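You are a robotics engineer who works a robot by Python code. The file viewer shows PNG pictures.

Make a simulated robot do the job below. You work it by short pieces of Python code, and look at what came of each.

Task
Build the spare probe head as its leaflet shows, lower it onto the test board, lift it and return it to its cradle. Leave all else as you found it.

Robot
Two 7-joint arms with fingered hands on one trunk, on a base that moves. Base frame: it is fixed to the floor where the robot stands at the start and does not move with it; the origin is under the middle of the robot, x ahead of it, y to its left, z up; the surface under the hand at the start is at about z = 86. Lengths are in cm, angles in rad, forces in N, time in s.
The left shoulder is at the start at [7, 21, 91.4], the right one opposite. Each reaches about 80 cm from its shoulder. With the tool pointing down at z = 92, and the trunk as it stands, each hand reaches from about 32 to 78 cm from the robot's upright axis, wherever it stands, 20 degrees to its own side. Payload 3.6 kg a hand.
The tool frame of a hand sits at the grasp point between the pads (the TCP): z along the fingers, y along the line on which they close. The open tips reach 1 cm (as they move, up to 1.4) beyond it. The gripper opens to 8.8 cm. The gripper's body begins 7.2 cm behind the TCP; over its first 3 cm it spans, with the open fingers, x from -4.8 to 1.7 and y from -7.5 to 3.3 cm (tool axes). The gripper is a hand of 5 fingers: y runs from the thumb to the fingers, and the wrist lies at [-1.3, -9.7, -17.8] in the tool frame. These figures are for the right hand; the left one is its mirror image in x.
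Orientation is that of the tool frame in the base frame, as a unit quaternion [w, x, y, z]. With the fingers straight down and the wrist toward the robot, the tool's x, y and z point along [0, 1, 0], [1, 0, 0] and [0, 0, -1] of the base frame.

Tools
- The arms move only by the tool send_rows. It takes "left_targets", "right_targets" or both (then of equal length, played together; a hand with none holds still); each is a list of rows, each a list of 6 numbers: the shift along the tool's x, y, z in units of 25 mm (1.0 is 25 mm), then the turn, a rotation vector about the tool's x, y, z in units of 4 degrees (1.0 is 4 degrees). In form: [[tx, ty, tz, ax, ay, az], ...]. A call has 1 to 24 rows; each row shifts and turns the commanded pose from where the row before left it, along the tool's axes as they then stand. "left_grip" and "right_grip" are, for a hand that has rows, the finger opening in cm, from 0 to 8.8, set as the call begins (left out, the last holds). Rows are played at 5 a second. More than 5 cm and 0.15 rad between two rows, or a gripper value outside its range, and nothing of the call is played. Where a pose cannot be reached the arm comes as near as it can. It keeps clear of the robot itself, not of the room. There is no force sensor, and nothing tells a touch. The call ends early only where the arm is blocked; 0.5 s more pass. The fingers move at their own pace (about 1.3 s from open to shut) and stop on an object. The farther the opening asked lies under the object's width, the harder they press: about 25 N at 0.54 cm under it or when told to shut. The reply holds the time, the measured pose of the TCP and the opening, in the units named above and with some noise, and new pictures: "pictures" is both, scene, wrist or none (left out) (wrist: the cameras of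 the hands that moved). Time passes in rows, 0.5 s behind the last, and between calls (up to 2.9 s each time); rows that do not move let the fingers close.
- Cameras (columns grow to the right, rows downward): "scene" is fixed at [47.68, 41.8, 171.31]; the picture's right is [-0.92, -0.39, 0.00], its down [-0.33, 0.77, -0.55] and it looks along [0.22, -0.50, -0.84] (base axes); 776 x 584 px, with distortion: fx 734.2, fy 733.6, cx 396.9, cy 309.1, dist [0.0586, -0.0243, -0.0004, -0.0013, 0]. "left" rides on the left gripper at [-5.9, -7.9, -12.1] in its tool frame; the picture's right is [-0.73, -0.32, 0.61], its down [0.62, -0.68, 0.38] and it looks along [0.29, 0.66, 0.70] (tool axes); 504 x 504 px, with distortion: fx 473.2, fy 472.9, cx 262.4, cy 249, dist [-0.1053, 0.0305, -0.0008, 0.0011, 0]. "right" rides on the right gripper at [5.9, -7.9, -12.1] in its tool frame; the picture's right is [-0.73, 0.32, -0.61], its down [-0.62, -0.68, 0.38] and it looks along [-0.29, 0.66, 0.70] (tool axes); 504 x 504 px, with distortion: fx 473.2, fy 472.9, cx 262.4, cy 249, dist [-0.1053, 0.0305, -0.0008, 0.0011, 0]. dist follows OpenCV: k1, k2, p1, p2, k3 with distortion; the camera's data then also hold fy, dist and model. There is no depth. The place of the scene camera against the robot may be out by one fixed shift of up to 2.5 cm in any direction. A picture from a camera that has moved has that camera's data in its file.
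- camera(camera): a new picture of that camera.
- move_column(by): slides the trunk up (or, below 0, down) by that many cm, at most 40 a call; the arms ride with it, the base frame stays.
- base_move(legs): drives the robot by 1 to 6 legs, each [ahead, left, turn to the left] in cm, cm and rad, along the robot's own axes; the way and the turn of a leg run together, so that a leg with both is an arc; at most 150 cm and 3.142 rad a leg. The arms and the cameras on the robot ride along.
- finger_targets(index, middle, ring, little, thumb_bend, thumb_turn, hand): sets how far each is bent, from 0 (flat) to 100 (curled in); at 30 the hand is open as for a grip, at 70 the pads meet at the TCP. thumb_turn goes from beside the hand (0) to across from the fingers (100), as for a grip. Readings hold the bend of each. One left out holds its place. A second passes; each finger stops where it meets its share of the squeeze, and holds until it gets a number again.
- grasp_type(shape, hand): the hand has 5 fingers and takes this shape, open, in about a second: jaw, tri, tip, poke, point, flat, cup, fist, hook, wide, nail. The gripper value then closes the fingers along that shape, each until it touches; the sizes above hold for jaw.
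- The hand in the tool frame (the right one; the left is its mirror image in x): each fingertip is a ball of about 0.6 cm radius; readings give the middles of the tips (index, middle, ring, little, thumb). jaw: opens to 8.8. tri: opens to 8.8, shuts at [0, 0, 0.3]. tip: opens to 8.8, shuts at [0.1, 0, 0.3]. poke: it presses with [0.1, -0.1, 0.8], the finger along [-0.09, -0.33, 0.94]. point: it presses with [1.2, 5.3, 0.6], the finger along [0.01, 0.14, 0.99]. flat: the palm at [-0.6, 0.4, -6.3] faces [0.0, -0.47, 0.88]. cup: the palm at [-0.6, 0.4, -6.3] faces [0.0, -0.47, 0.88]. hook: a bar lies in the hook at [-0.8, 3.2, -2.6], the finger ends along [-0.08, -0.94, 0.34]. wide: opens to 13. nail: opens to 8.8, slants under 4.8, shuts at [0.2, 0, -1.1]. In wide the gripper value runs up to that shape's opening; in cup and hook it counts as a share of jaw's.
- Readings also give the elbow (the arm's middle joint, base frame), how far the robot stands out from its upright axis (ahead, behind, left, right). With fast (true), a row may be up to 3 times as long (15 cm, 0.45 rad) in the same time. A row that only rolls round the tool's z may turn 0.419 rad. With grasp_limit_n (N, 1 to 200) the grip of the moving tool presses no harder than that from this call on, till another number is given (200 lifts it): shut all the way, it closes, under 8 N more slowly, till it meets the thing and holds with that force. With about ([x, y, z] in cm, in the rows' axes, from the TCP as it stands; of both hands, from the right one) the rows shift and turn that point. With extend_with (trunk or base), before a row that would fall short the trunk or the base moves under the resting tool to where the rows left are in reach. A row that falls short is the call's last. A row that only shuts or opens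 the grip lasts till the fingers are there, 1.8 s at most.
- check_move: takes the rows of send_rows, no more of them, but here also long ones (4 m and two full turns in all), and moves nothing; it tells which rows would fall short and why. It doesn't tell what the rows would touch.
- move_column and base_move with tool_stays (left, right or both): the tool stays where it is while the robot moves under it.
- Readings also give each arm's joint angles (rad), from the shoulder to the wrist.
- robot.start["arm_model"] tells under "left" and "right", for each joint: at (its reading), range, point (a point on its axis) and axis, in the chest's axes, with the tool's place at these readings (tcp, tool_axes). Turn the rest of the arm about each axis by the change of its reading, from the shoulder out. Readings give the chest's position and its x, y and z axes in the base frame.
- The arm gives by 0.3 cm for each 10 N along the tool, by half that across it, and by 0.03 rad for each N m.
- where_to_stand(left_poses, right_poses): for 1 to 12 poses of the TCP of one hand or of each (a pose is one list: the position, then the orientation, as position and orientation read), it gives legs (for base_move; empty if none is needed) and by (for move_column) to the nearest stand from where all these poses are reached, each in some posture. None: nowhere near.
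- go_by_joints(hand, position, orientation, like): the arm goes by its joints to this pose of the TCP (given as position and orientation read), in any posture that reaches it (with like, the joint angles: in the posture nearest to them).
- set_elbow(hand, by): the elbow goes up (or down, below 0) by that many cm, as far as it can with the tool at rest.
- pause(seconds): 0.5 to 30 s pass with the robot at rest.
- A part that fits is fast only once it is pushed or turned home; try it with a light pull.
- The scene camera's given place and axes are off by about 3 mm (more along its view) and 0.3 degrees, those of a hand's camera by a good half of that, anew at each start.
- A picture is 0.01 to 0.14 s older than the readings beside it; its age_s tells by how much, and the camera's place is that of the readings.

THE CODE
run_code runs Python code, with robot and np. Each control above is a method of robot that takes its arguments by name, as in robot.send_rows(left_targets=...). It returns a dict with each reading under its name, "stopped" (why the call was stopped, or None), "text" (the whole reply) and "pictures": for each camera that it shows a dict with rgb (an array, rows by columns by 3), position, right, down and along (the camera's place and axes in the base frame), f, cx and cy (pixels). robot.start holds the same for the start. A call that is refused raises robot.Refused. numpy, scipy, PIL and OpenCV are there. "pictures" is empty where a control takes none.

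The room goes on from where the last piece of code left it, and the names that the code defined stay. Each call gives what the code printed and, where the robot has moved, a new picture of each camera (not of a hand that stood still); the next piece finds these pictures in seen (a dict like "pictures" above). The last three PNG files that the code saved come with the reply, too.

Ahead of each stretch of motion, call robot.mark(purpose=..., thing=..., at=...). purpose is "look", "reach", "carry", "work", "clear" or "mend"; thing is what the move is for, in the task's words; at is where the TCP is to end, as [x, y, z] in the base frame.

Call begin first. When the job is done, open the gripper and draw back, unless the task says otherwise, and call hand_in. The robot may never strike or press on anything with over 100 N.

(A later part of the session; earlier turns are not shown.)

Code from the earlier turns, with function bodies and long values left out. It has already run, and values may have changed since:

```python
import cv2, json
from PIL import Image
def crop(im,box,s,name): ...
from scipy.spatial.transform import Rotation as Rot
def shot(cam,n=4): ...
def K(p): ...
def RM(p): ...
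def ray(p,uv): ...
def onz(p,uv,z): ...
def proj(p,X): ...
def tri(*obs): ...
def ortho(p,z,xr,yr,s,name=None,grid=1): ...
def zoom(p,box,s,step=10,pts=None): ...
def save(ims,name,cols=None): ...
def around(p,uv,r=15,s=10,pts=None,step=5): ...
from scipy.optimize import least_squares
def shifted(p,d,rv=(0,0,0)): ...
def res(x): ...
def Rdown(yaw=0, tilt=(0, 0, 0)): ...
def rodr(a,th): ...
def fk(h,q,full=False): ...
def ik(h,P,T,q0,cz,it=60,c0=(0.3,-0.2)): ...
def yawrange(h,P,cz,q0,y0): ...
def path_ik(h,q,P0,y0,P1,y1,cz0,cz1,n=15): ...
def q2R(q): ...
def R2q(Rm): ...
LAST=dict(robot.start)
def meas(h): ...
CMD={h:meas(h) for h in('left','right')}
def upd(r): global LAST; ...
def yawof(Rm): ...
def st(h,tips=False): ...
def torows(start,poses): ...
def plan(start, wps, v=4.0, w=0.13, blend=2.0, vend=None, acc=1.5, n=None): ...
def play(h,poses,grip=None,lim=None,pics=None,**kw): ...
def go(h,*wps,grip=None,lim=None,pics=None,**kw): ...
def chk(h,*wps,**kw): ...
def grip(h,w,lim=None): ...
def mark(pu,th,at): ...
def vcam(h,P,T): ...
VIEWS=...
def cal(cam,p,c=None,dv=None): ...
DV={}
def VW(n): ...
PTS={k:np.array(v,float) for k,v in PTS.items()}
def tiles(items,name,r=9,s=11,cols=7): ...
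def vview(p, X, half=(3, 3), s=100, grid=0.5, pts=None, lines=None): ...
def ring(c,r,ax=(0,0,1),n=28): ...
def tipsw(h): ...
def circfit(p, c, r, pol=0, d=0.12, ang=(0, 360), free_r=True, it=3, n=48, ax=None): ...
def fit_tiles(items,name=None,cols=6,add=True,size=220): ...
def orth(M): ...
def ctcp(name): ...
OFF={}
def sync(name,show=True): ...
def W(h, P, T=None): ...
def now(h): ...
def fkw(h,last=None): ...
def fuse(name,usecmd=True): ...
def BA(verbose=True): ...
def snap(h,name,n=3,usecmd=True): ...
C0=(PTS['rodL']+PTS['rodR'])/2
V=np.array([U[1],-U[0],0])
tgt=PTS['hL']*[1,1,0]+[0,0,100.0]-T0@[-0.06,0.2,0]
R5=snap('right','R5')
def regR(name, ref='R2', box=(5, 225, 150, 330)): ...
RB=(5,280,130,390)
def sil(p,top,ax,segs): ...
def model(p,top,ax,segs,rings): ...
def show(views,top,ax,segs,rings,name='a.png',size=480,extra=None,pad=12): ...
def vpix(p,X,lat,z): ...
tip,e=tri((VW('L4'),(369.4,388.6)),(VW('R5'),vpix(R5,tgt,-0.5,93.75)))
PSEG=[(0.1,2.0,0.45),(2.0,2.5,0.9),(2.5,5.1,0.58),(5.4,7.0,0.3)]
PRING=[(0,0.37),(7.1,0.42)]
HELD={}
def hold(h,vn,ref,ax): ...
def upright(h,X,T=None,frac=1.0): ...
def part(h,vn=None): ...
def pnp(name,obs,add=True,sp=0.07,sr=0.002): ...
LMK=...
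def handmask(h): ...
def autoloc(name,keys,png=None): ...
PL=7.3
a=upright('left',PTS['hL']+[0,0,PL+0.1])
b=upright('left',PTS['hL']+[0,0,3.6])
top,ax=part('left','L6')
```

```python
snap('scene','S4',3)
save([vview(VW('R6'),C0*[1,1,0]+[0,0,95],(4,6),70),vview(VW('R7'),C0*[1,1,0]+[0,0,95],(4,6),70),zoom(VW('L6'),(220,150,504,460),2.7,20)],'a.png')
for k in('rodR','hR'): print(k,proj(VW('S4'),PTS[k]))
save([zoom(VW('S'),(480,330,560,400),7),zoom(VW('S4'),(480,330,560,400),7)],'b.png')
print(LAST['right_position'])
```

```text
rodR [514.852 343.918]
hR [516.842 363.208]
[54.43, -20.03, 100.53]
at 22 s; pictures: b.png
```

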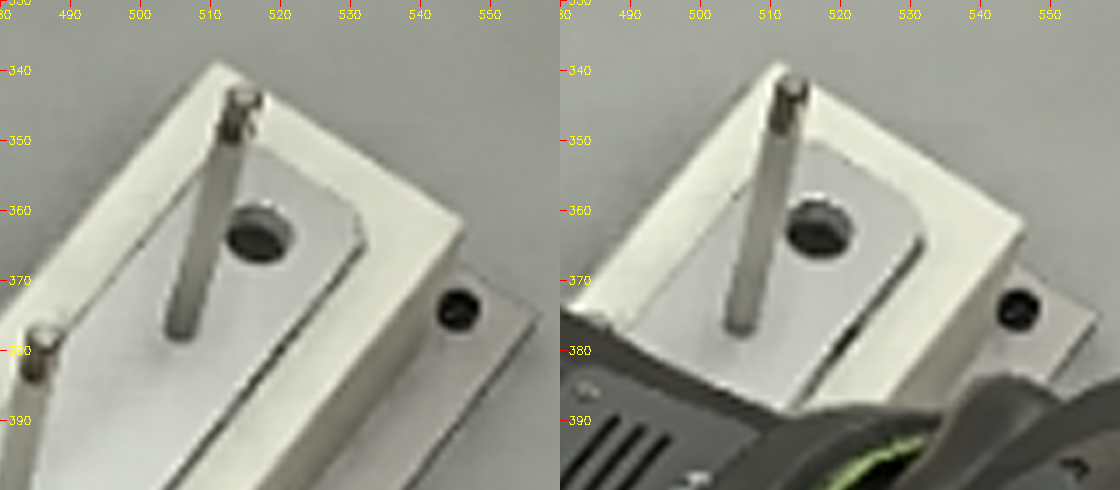

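View /workdir/runs/start0/a.png

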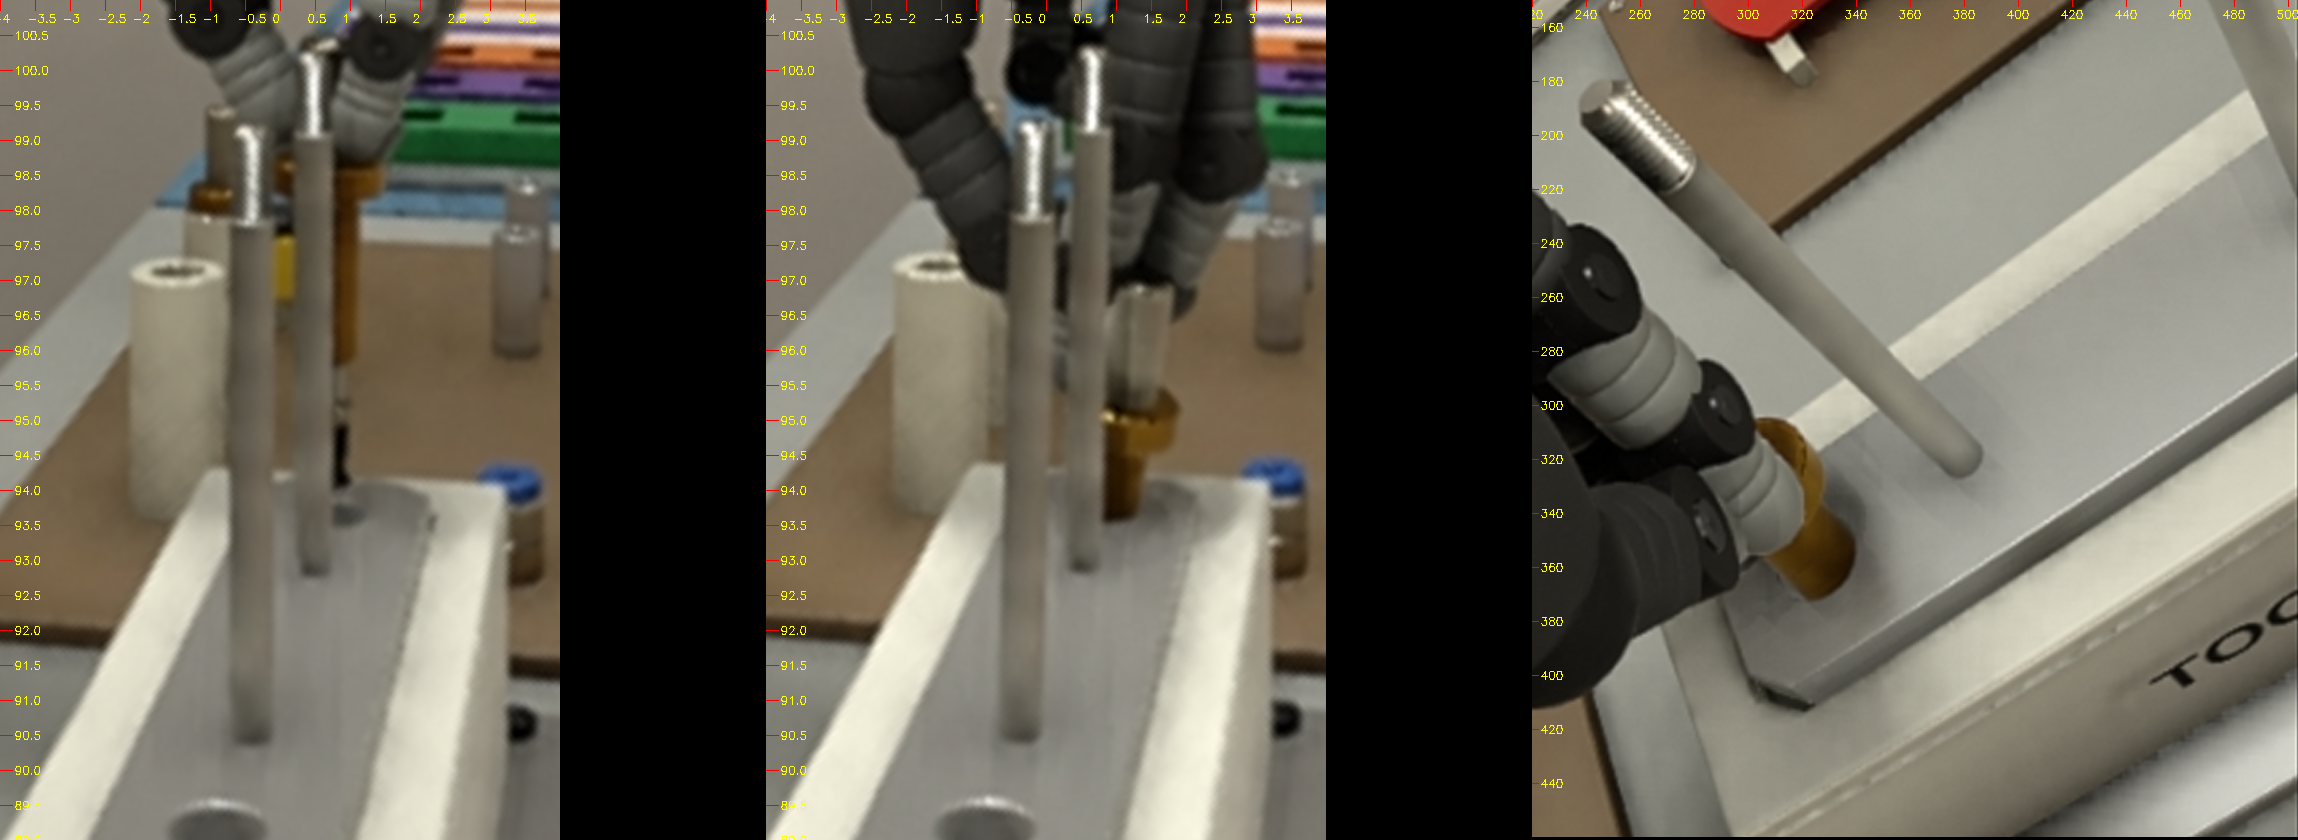

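```python
_save=save; NS=[0]
def save(ims,name=None,cols=None):
    NS[0]+=1; _save(ims,f'p{NS[0]:04d}.png',cols)
mark('mend','first probe',[52.2,4.8,96.5])
c,Rc=CMD['left']
go('left',c-0.55*V+[0,0,0.5],c-0.55*V+[0,0,2.6],v=0.6,acc=0.5,blend=0.3); st('left',1)
snap('left','L7',2); snap('right','R8',2); regR('R8',box=RB)
save([vview(VW('R8'),PTS['hL']+[0,0,3],(3,5),70),zoom(VW('L7'),(220,220,480,480),2.7,20)])
```

```text
left t 24.0 p [51.48  4.94 97.33] yaw -15.6 err [-0.16  -0.062  0.219] rot [-0.16  0.19 -0.06] w 0.02 q [2.149, 0.627, -2.023, 2.051, 1.21, -0.918, 1.367] cz 107.59
  tips [[-0.6, -0.13, 0.13], [0.64, -0.04, 0.18], [2.12, -0.41, -5.46], [3.13, -0.5, -5.99], [0.01, -0.1, -0.04]] bend [72.0, 72.0, 100.0, 100.0, 73.0, 100.0]
shift 0.66 0.1 q 0.98
at 24 s; pictures: scene, left, p0001.png
```

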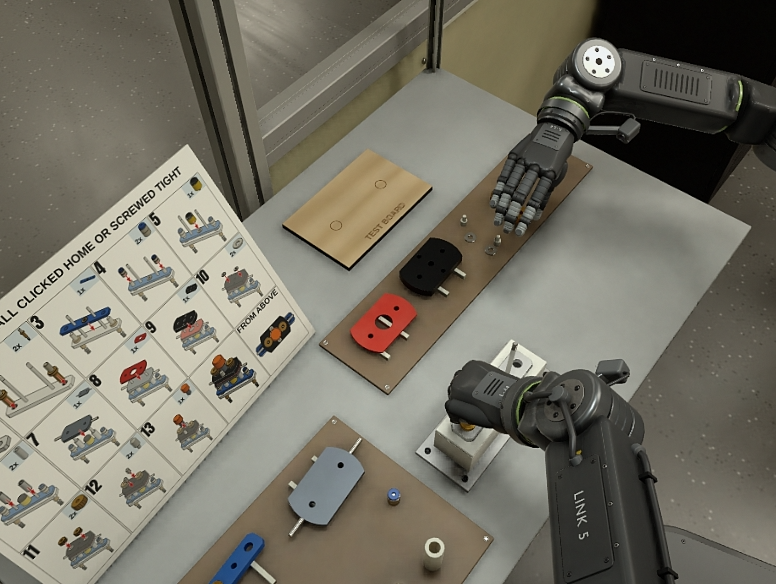

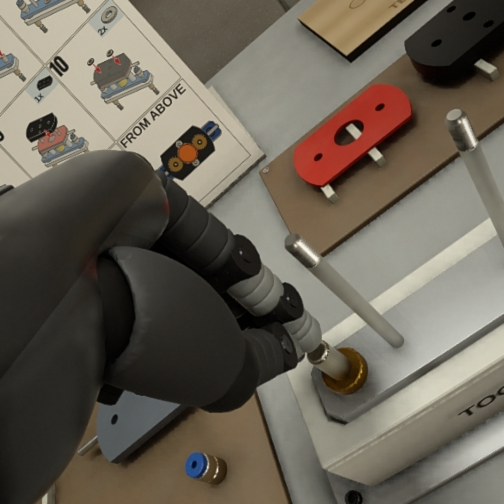

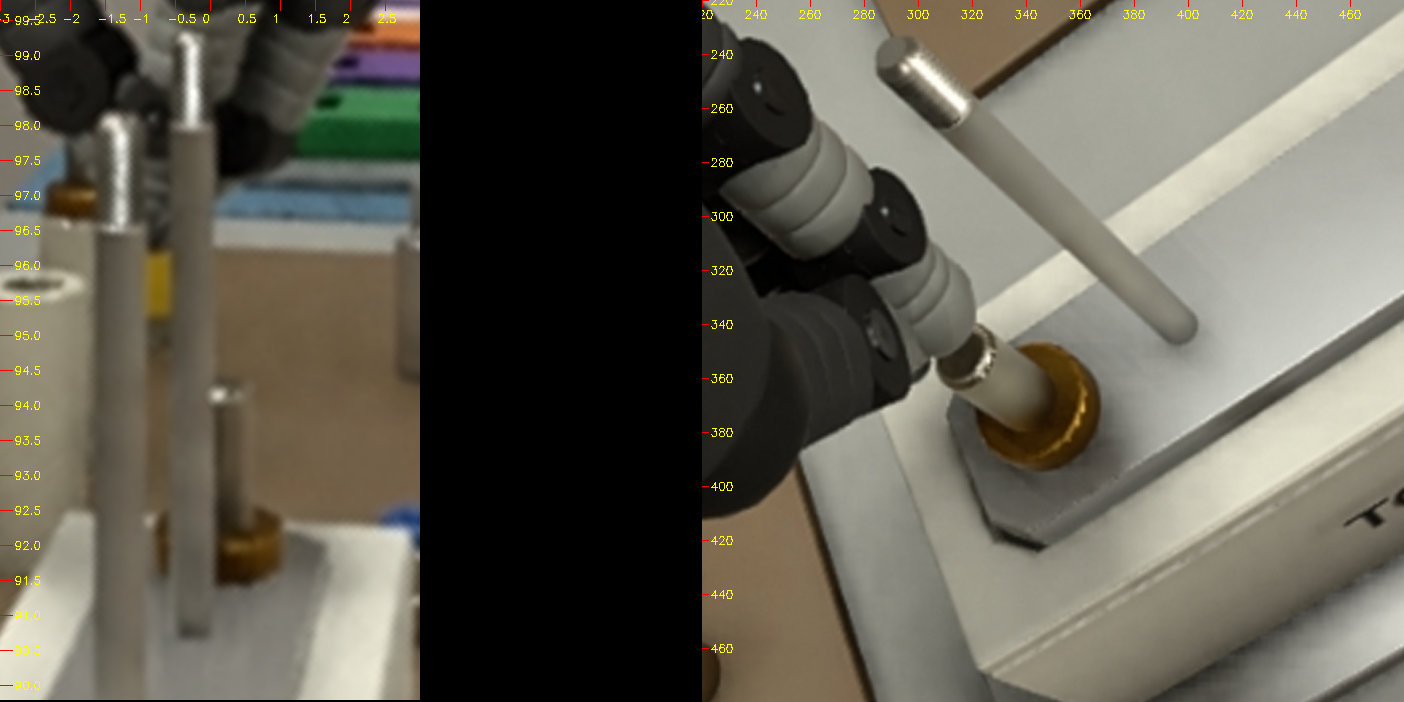

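```python
autoloc('L7',['rodL','rodR','sA','sB','cA','gL']); sync('L7')
top,e=tri((VW('L7'),(317.5,352)),(VW('R8'),vpix(VW('R8'),PTS['hL'],0.17,94.25))); print(top,e)
show(['L7','R8'],PTS['hL']+[0,0,2.5],[0,0,1],PSEG[:2],[(0,0.37),(2.0,0.9),(2.5,0.9)],size=600)
pa=np.r_[PTS['pA'][:2],91]
save([vview(VW('R2'),pa+[0,0,2],(1.6,2),150),vview(VW('R8'),PTS['hL']+[0,0,1],(1.6,2),150)])
```

```text
L7 dv [ 0.01  0.07 -0.02] [-0.11 -0.09 -0.06] {'rodL': 0.6, 'rodR': 0.2, 'sA': 0.2, 'cA': 0.4, 'gL': 0.1}
L7 tcp [51.501  5.033 97.207] yaw -15.7 off [-0.139  0.031  0.096] [-0.15  0.14 -0.19] reading-cam [-0.021 -0.093  0.123]
[52.354  4.808 94.208] [array([-1.3, -1. ]), array([-0.8, -0. ])]
at 24 s; pictures: p0002.png, p0003.png
```

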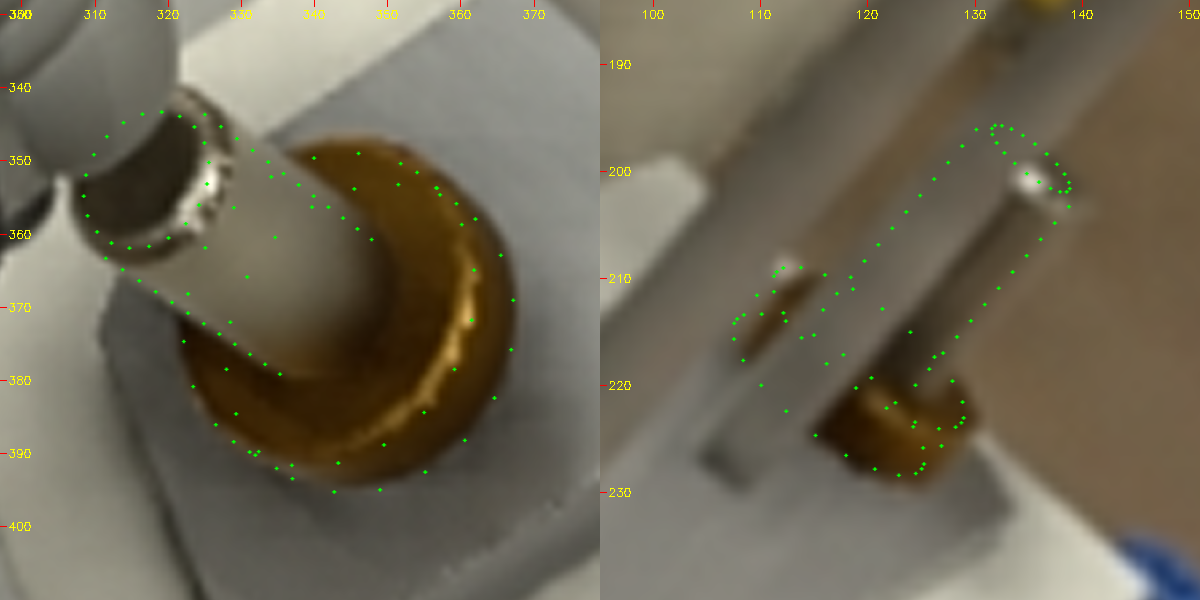

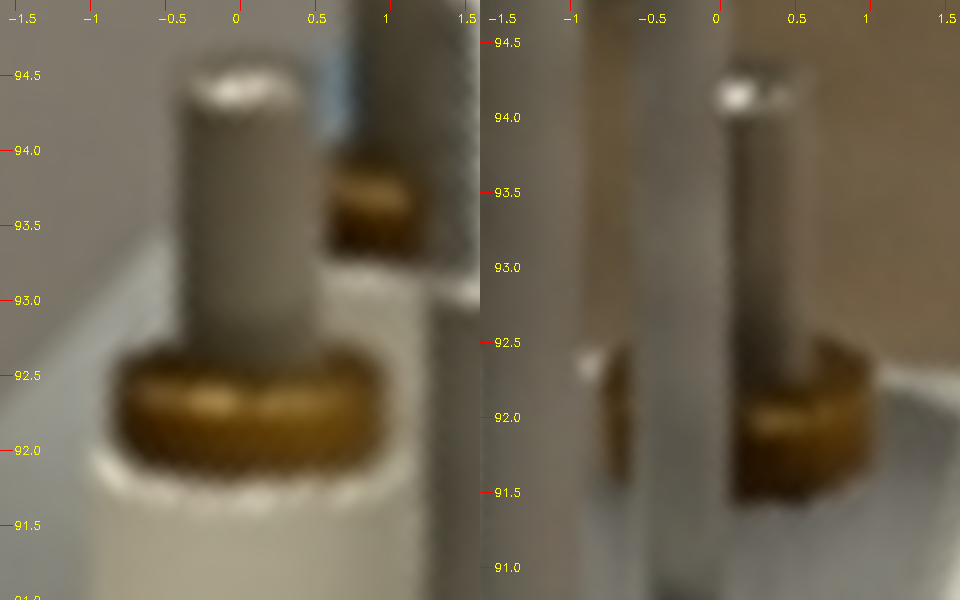

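```python
mark('reach','second probe',[52.3,25.2,93.6])
T1=Rdown(-35)
GB=PTS['pB']*[1,1,0]+[0,0,93.6]-T1@[0.15,0.1,0]
OFF['left']=(np.array([-0.08,0.05,0.1]),OFF['left'][1])
c=CMD['left'][0]
go('left',c+[0,2,2.5],W('left',GB+[0,-3,7],T1),W('left',GB+[0,0,5.5],T1),blend=3)
r=upd(robot.grasp_type(shape='jaw',hand='left'))
go('left',W('left',GB+[0,0,2.6],T1),grip=2.2,n=6); st('left',1)
snap('left','L8',3); 
o=autoloc('L8',['sA','sB','sC','cA','gL','gR'],1)
fit_tiles([('pB','L8',0.37,dict(pol=1))],1,add=False); sync('L8')
```

```text
left t 29.7 p [52.06 25.37 96.09] yaw -35.0 err [-0.083  0.218 -0.01 ] rot [ 0.06 -0.01 -0.16] w 2.17 q [2.166, 1.152, -2.082, 1.901, 1.737, -0.892, 0.096] cz 107.35
  tips [[-0.56, 1.39, 0.23], [0.85, 1.6, 0.32], [2.32, 1.8, 0.02], [3.57, 1.92, -0.96], [0.05, -1.36, 0.0]] bend [64.0, 62.0, 60.0, 60.0, 61.0, 100.0]
L8 dv [-0.01 -0.08 -0.02] [ 0.02 -0.09 -0.07] {'sB': 0.3, 'sC': 0.2, 'cA': 0.3, 'gR': 0.2}
pB L8 d [-0.06  0.03] r 0.35 [302.8 351.2]
L8 tcp [52.056 25.223 96.092] yaw -34.9 off [-0.087  0.07  -0.008] [ 0.12  0.05 -0.13] reading-cam [ 0.004  0.147 -0.002]
at 30 s; pictures: scene, left, p0004.png, p0005.png
```

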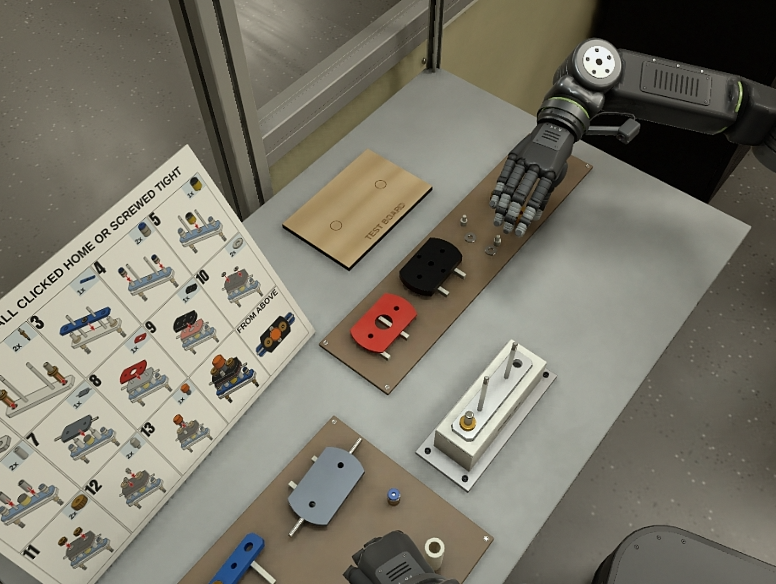

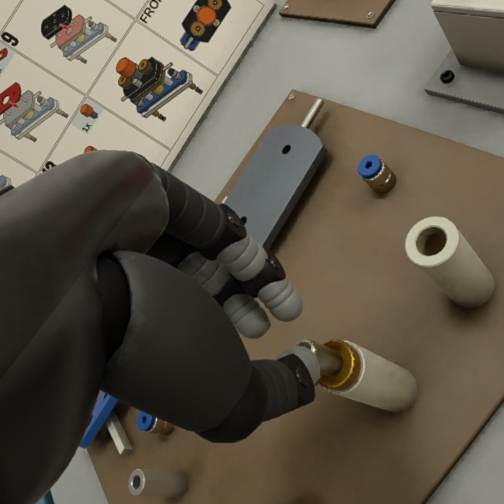

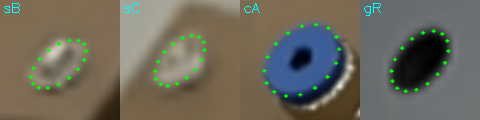

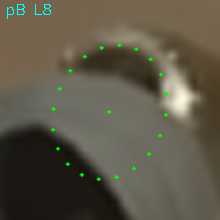

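```python
GB=np.array([52.21,25.28,93.6])-T1@[0.15,0.1,0]
go('left',W('left',GB,T1),v=1.2,acc=0.8); st('left',1)
grip('left',0.4,lim=6); st('left',1)
snap('left','L9',2); snap('right','R9',2); regR('R9',box=RB)
save([zoom(VW('L9'),(220,260,400,440),3.6,20),vview(VW('R9'),GB,(2.5,2.5),130)])
```

```text
left t 31.0 p [52.2  25.17 93.7 ] yaw -35.0 err [0.071 0.026 0.092] rot [ 0.02 -0.26 -0.1 ] w 2.22 q [2.114, 1.159, -2.094, 1.913, 1.693, -0.833, 0.106] cz 107.35
  tips [[-0.56, 1.71, 0.23], [0.85, 1.6, 0.32], [2.32, 1.8, 0.02], [3.57, 1.92, -0.96], [0.03, -1.79, 0.21]] bend [60.0, 61.0, 60.0, 60.0, 60.0, 100.0]
left t 32.4 p [52.17 25.16 93.71] yaw -35.0 err [0.041 0.016 0.102] rot [ 0.02 -0.26 -0.1 ] w 0.6 q [2.114, 1.159, -2.094, 1.913, 1.693, -0.833, 0.108] cz 107.35
  tips [[-0.51, 0.69, 0.41], [0.94, 0.94, 0.3], [2.35, 0.29, 0.15], [3.45, 0.49, -1.04], [0.05, -0.81, 0.28]] bend [70.0, 68.0, 71.0, 71.0, 68.0, 100.0]
shift 0.41 0.81 q 0.97
at 32 s; pictures: scene, left, p0006.png
```

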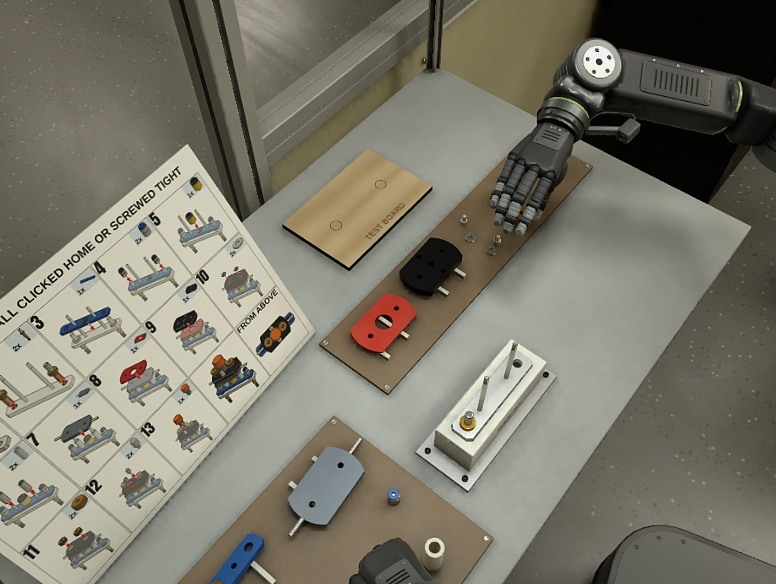

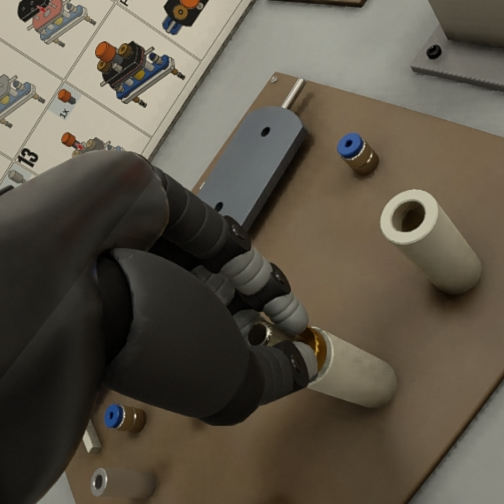

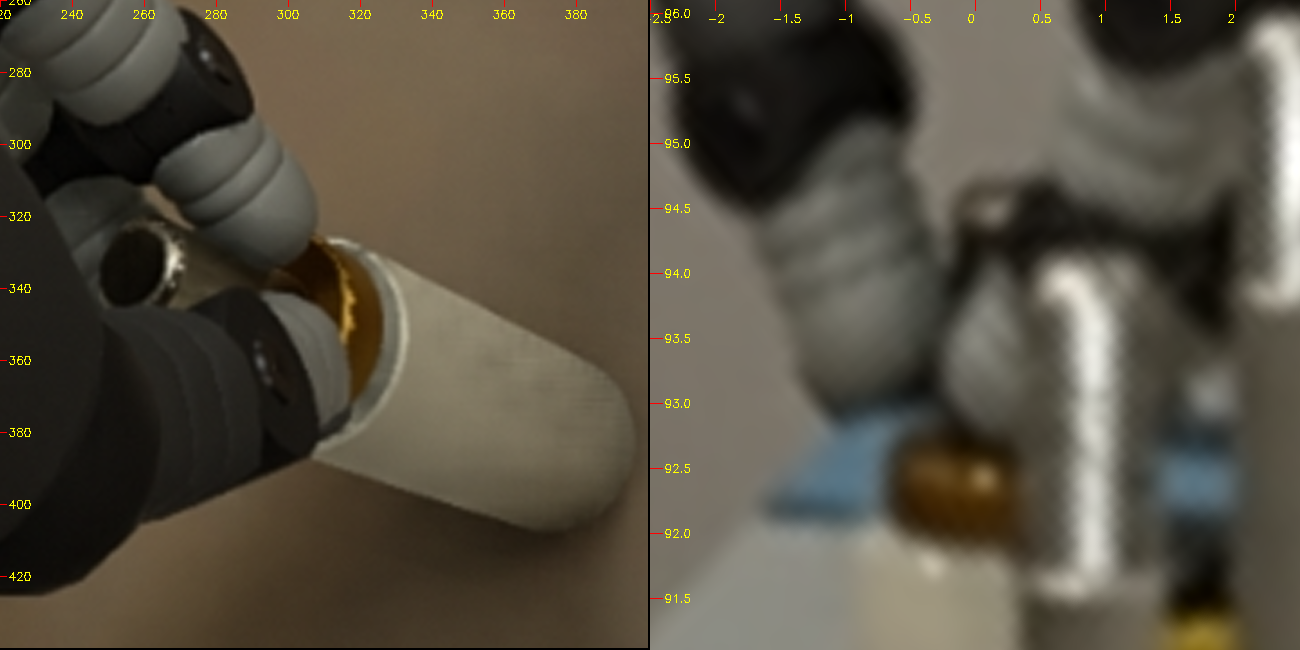

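```python
mark('carry','second probe',[49.4,-5.3,94])
T2=Rdown(-42); c=CMD['left'][0]
tg=PTS['hR']*[1,1,0]+[0,0,100.2]-T2@[0.15,0.1,0]
ps=plan(CMD['left'],[c+[0,0,5.6]],v=1.5,acc=0.6,vend=50)
ps+=plan(ps[-1],[c+[0,-2,13],W('left',tg+[0,2,8.3],T2),W('left',tg+[0,0,4],T2),W('left',tg,T2)],v=3,blend=3,acc=1.5)
print(len(ps),[ (p[0].round(1)).tolist() for p in ps[4::2]])
play('left',ps); st('left',1)
snap('left','L10',3); snap('right','R10',3); regR('R10',box=RB); snap('scene','S5',3)
o=autoloc('L10',['rodL','rodR','sA','sB','sC','cA','gL','gR','hR'],1); sync('L10')
save([zoom(VW('L10'),(230,280,420,440),3.8,20),vview(VW('R10'),PTS['hR']+[0,0,4.5],(2.5,5.5),65),zoom(VW('S5'),(490,320,545,380),10)])
```

```text
22 [[52.1, 25.1, 99.2], [52.1, 24.2, 102.8], [51.9, 21.1, 106.7], [51.3, 15.4, 107.2], [50.7, 9.5, 107.6], [50.1, 3.7, 108.0], [49.5, -2.1, 108.3], [49.4, -5.2, 104.3], [49.4, -5.4, 100.8]]
left t 37.4 p [ 49.32  -5.64 100.44] yaw -42.0 err [-0.08  -0.235  0.232] rot [ 0.01  0.01 -0.12] w 0.47 q [2.213, 0.328, -1.976, 1.796, 1.689, -0.778, 0.77] cz 107.58
  tips [[-0.49, 0.61, 0.32], [1.05, 0.85, 0.33], [2.3, 0.18, 0.11], [3.69, 0.36, -1.05], [0.05, -0.81, 0.28]] bend [70.0, 68.0, 71.0, 71.0, 68.0, 100.0]
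shift 0.9 -0.12 q 0.91
L10 dv [ 0.11 -0.08  0.01] [-0.13  0.02  0.01] {'sB': 0.1, 'hR': 0.1}
L10 tcp [ 49.431  -5.602 100.363] yaw -42.0 off [ 0.03  -0.197  0.156] [-0.08 -0.04 -0.11] reading-cam [-0.111 -0.038  0.077]
at 37 s; pictures: scene, left, p0007.png
```

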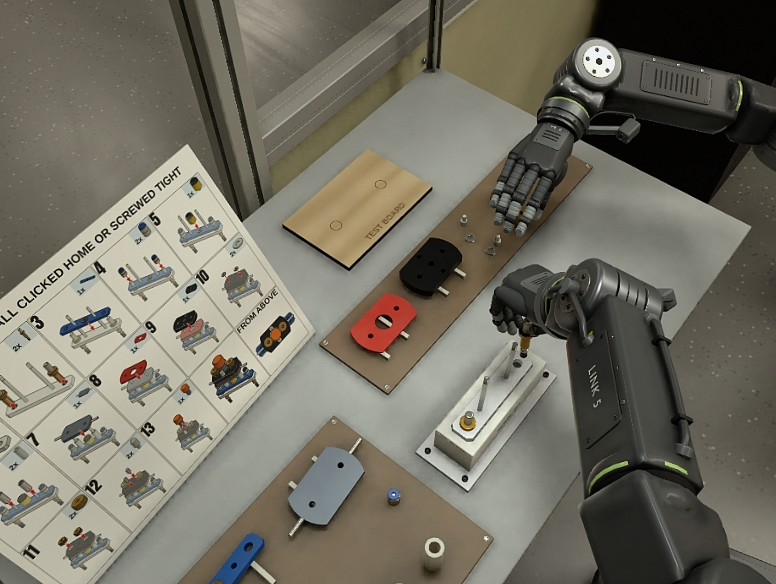

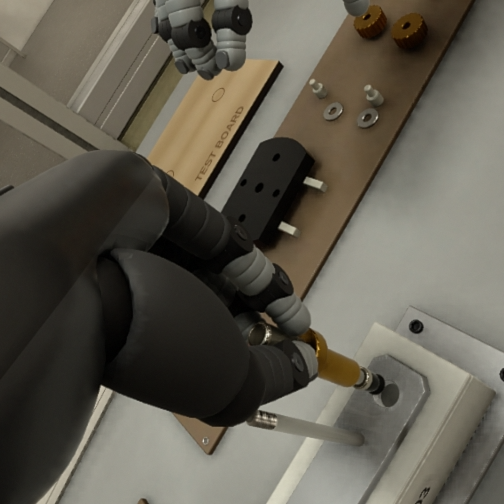

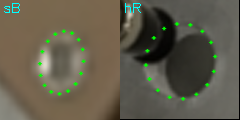

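```python
def save(ims,name=None,cols=None):
    if not isinstance(ims,list): ims=[ims]
    cols=cols or len(ims); rows=[]
    for i in range(0,len(ims),cols):
        g=ims[i:i+cols]; h=max(a.shape[0] for a in g); rows.append(np.hstack([np.pad(a,((0,h-a.shape[0]),(0,0),(0,0))) for a in g]))
    w=max(a.shape[1] for a in rows); o=np.vstack([np.pad(a,((0,0),(0,w-a.shape[1]),(0,0))) for a in rows])
    if max(o.shape)>1950: f=1950/max(o.shape); o=cv2.resize(o,None,fx=f,fy=f,interpolation=cv2.INTER_AREA); print('scaled',f)
    NS[0]+=1; Image.fromarray(o).save(f'p{NS[0]:04d}.png')
save([zoom(VW('L10'),(230,280,420,440),3.8,20),vview(VW('R10'),PTS['hR']+[0,0,4.5],(2.5,5.5),65),zoom(VW('S5'),(490,320,545,380),10)])
```

```text
at 37 s; pictures: p0009.png
```

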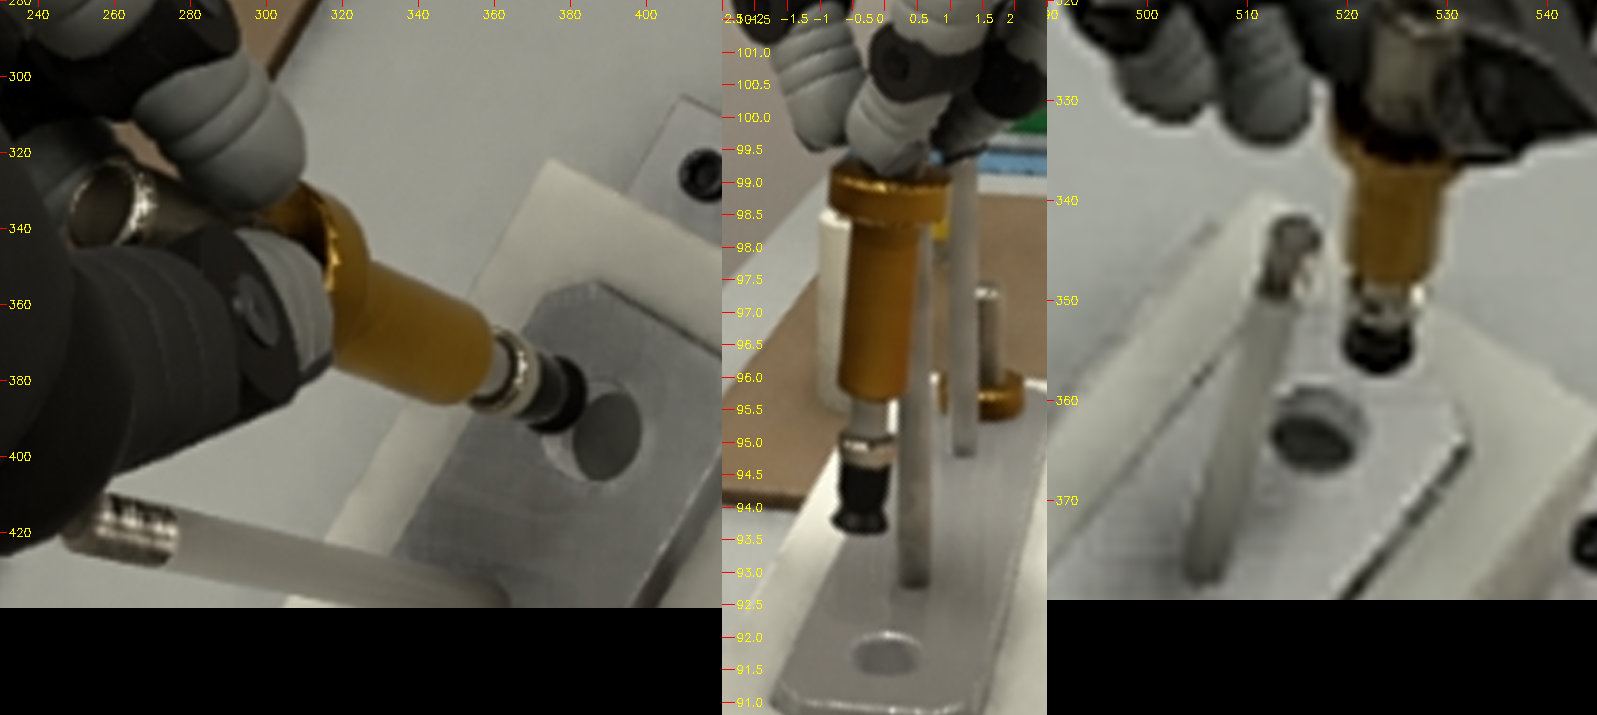

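```python
def fitaxis(obs,top0):
    # obs: (view, depth along the part from its top, pixel)
    def f(x):
        a=np.r_[x[3:],1]; a/=np.linalg.norm(a)
        return np.concatenate([proj(VW(v),x[:3]-a*t)-np.array(uv) for v,t,uv in obs]+[x[3:]*2])
    s=least_squares(f,np.r_[top0,0,0]); a=np.r_[s.x[3:],1]; a/=np.linalg.norm(a); print('top',s.x[:3],'ax',a,'res',s.fun[:-2].round(1)); return s.x[:3],a
p=VW('R10')
top,ax=fitaxis([('L10',0,(257.4,333.4)),('L10',7.25,(375.3,383.7)),('R10',7.25,vpix(p,PTS['hR'],-0.38,93.75)),('R10',2.0,vpix(p,PTS['hR'],0.07,99.08)),('S5',7.25,(523.1,354.5))],[49.5,-5.3,101])
PSEG=[(0.1,2.0,0.45),(2.0,2.5,0.9),(2.5,5.2,0.55),(6.4,7.0,0.36)]; PRING=[(0,0.37),(7.25,0.44)]
show(['L10','R10','S5'],top,ax,PSEG,PRING,size=560,extra=ring(PTS['hR'],0.64))
hold('left','L10',top,ax)
```

```text
top [ 49.752  -5.51  101.099] ax [ 0.094 -0.006  0.996] res [ 0.2  0.1 -0.2 -0.3  0.  -0.8  0.1  0.5 -0.1  0.3]
held (array([ 0.282,  0.18 , -0.735]), array([ 0.057,  0.077, -0.995]))
at 37 s; pictures: p0010.png
```

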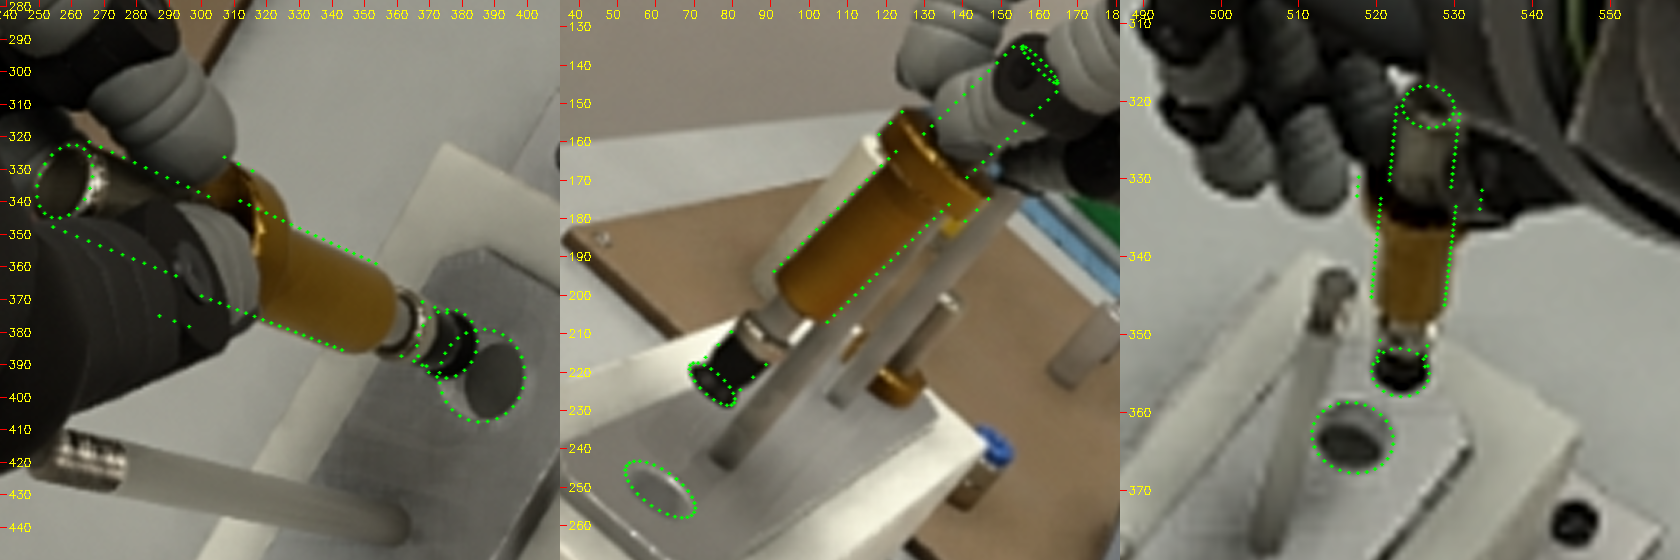

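```python
H=PTS['hR']
ps=plan(CMD['left'],[upright('left',H+[0,0,7.25+0.5])],v=1.0,w=0.05)
ps+=plan(ps[-1],[upright('left',H+[0,0,3.2])],v=0.5,acc=0.4)
play('left',ps); st('left',1)
snap('left','L11',2); snap('right','R11',2); regR('R11',box=RB); sync('L11')
top,ax=part('left','L11'); print(top,ax)
save([zoom(VW('L11'),(200,260,400,480),3.4,20),vview(VW('R11'),PTS['hR']+[0,0,5.5],(5,6.5),60)])
```

```text
left t 41.6 p [49.22 -5.33 94.09] yaw -42.0 err [ 0.013 -0.14   0.013] rot [ 0.16 -0.07 -0.01] w 0.35 q [2.182, 0.302, -2.115, 1.934, 1.279, -0.649, 1.122] cz 107.55
  tips [[-0.52, 0.73, 0.27], [0.92, 0.86, 0.39], [2.3, 0.18, 0.11], [3.69, 0.36, -1.05], [-0.04, -1.02, 0.19]] bend [70.0, 68.0, 71.0, 71.0, 69.0, 100.0]
shift 0.73 0.08 q 0.92
L11 tcp [49.155 -5.246 94.045] yaw -42.0 off [-0.053 -0.057 -0.032] [0.11 0.03 0.  ] reading-cam [ 0.065 -0.084  0.045]
[49.406 -5.152 94.807] [ 0.001 -0.003  1.   ]
at 42 s; pictures: scene, left, p0011.png
```

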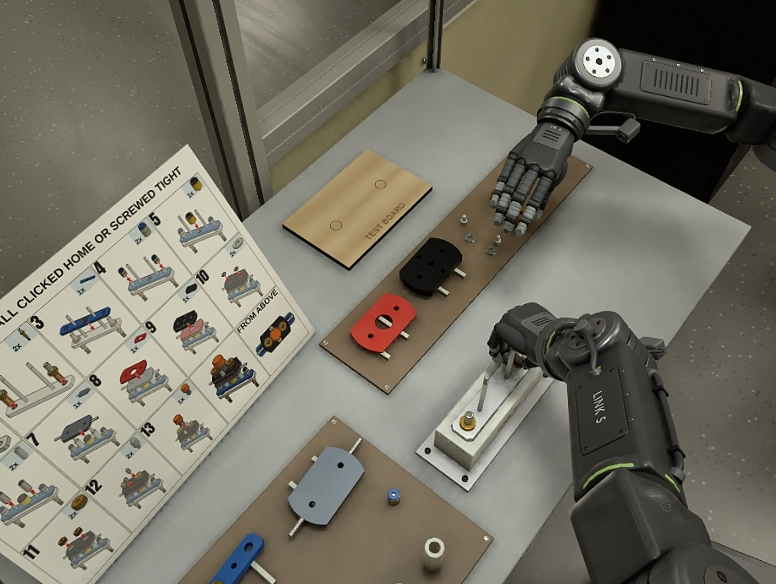

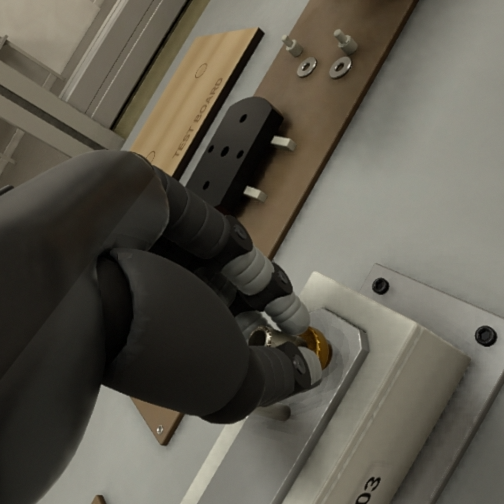

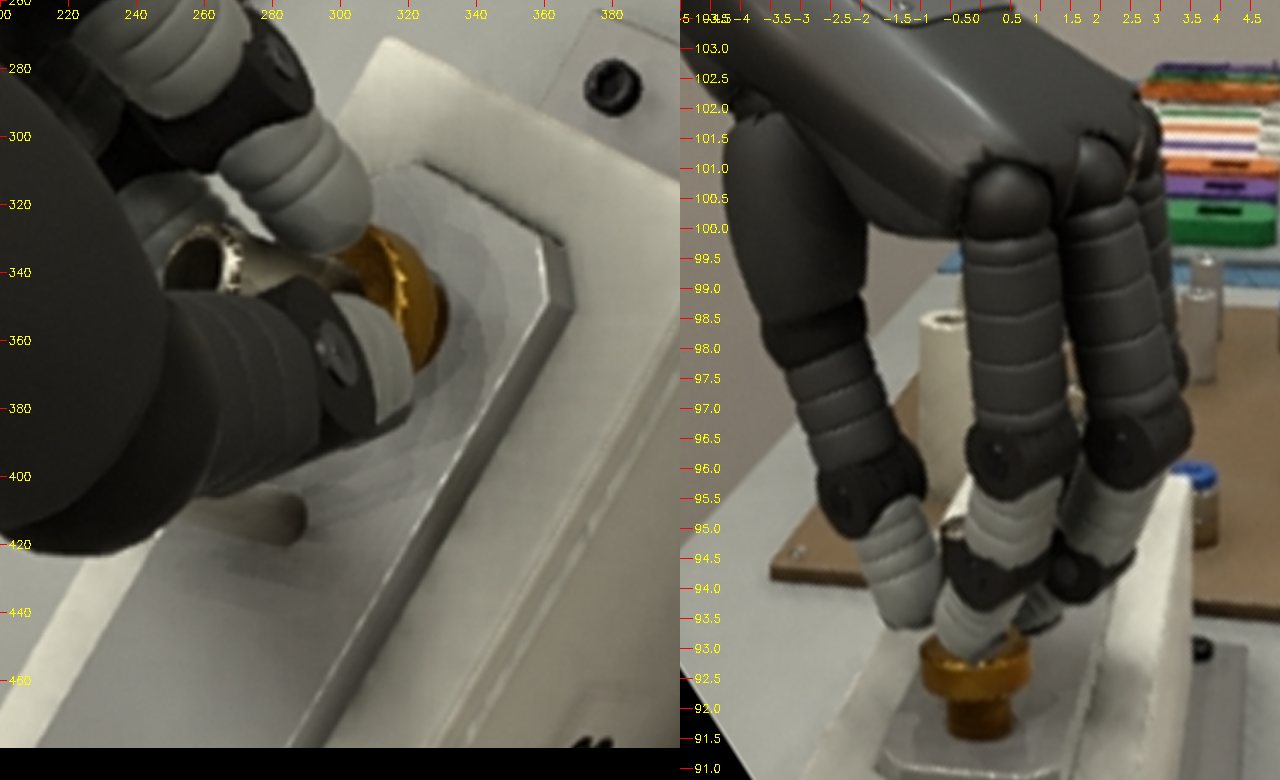

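```python
def hits(obs,z): return np.array([onz(VW(v),uv,z) for v,uv in obs])
zb=PTS['barC'][2]-0.05
for k,obs in dict(bR2=[('L1',(319.5,301)),('S',(248.2,546.2))],bR1=[('L1',(303,315)),('S',(233.6,565.4)),('L0',(144.3,426.6))],bL1=[('L1',(267,346)),('L0',(106.7,443.4))]).items():
    PTS[k]=tri(*[(VW(v),uv) for v,uv in obs])[0]; print(k,PTS[k])
d=PTS['bL1']-PTS['bR2']; yb=np.degrees(np.arctan2(-d[0],d[1])); print(yb)
mark('clear','second probe',[49.2,-5.3,101])
grip('left',2.0)
mark('reach','blue bar',[70.9,31.5,88.1])
c=CMD['left'][0]; Tb=Rdown(yb); GB=(PTS['bR1']+PTS['bL1'])/2
ps=plan(CMD['left'],[c+[0,0,8.5],W('left',GB+[-3,-5,13],Tb),W('left',GB+[0,0,4.5],Tb)],v=4,blend=2.0,acc=1.5)
k=4; play('left',ps[:k]+ps[k:],grip=None) if False else None
print([p[0].round(1).tolist() for p in ps[:8]])
play('left',ps,grip=4.4); st('left',1)
snap('left','L12',3); snap('right','R12',3); regR('R12',box=RB)
save([zoom(VW('L12'),(150,200,504,504),2.6,20),vview(VW('R12'),PTS['hR']+[0,0,4],(2.5,5),75)])
```

```text
bR2 [69.974 26.335 87.603]
bR1 [70.341 28.766 87.802]
bL1 [71.302 34.231 88.057]
-9.546397959830765
[[49.2, -5.2, 95.1], [49.2, -5.2, 97.7], [49.2, -5.1, 101.3], [50.5, -2.9, 102.5], [52.5, 0.4, 102.3], [54.4, 3.6, 102.1], [56.3, 6.9, 102.0], [58.3, 10.2, 101.8]]
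left t 47.8 p [70.85 31.6  92.78] yaw -9.7 err [-0.024  0.045  0.318] rot [-0.2   0.22 -0.1 ] w 4.27 q [1.859, 0.66, -2.079, 0.948, 1.918, -0.798, 0.052] cz 107.31
  tips [[-0.55, 2.75, 0.38], [0.94, 2.83, 0.35], [2.24, 2.77, 0.01], [3.6, 3.06, -1.12], [-0.03, -2.87, 0.23]] bend [50.0, 50.0, 50.0, 50.0, 52.0, 100.0]
shift 0.49 0.6 q 0.96
at 48 s; pictures: scene, left, p0012.png
```

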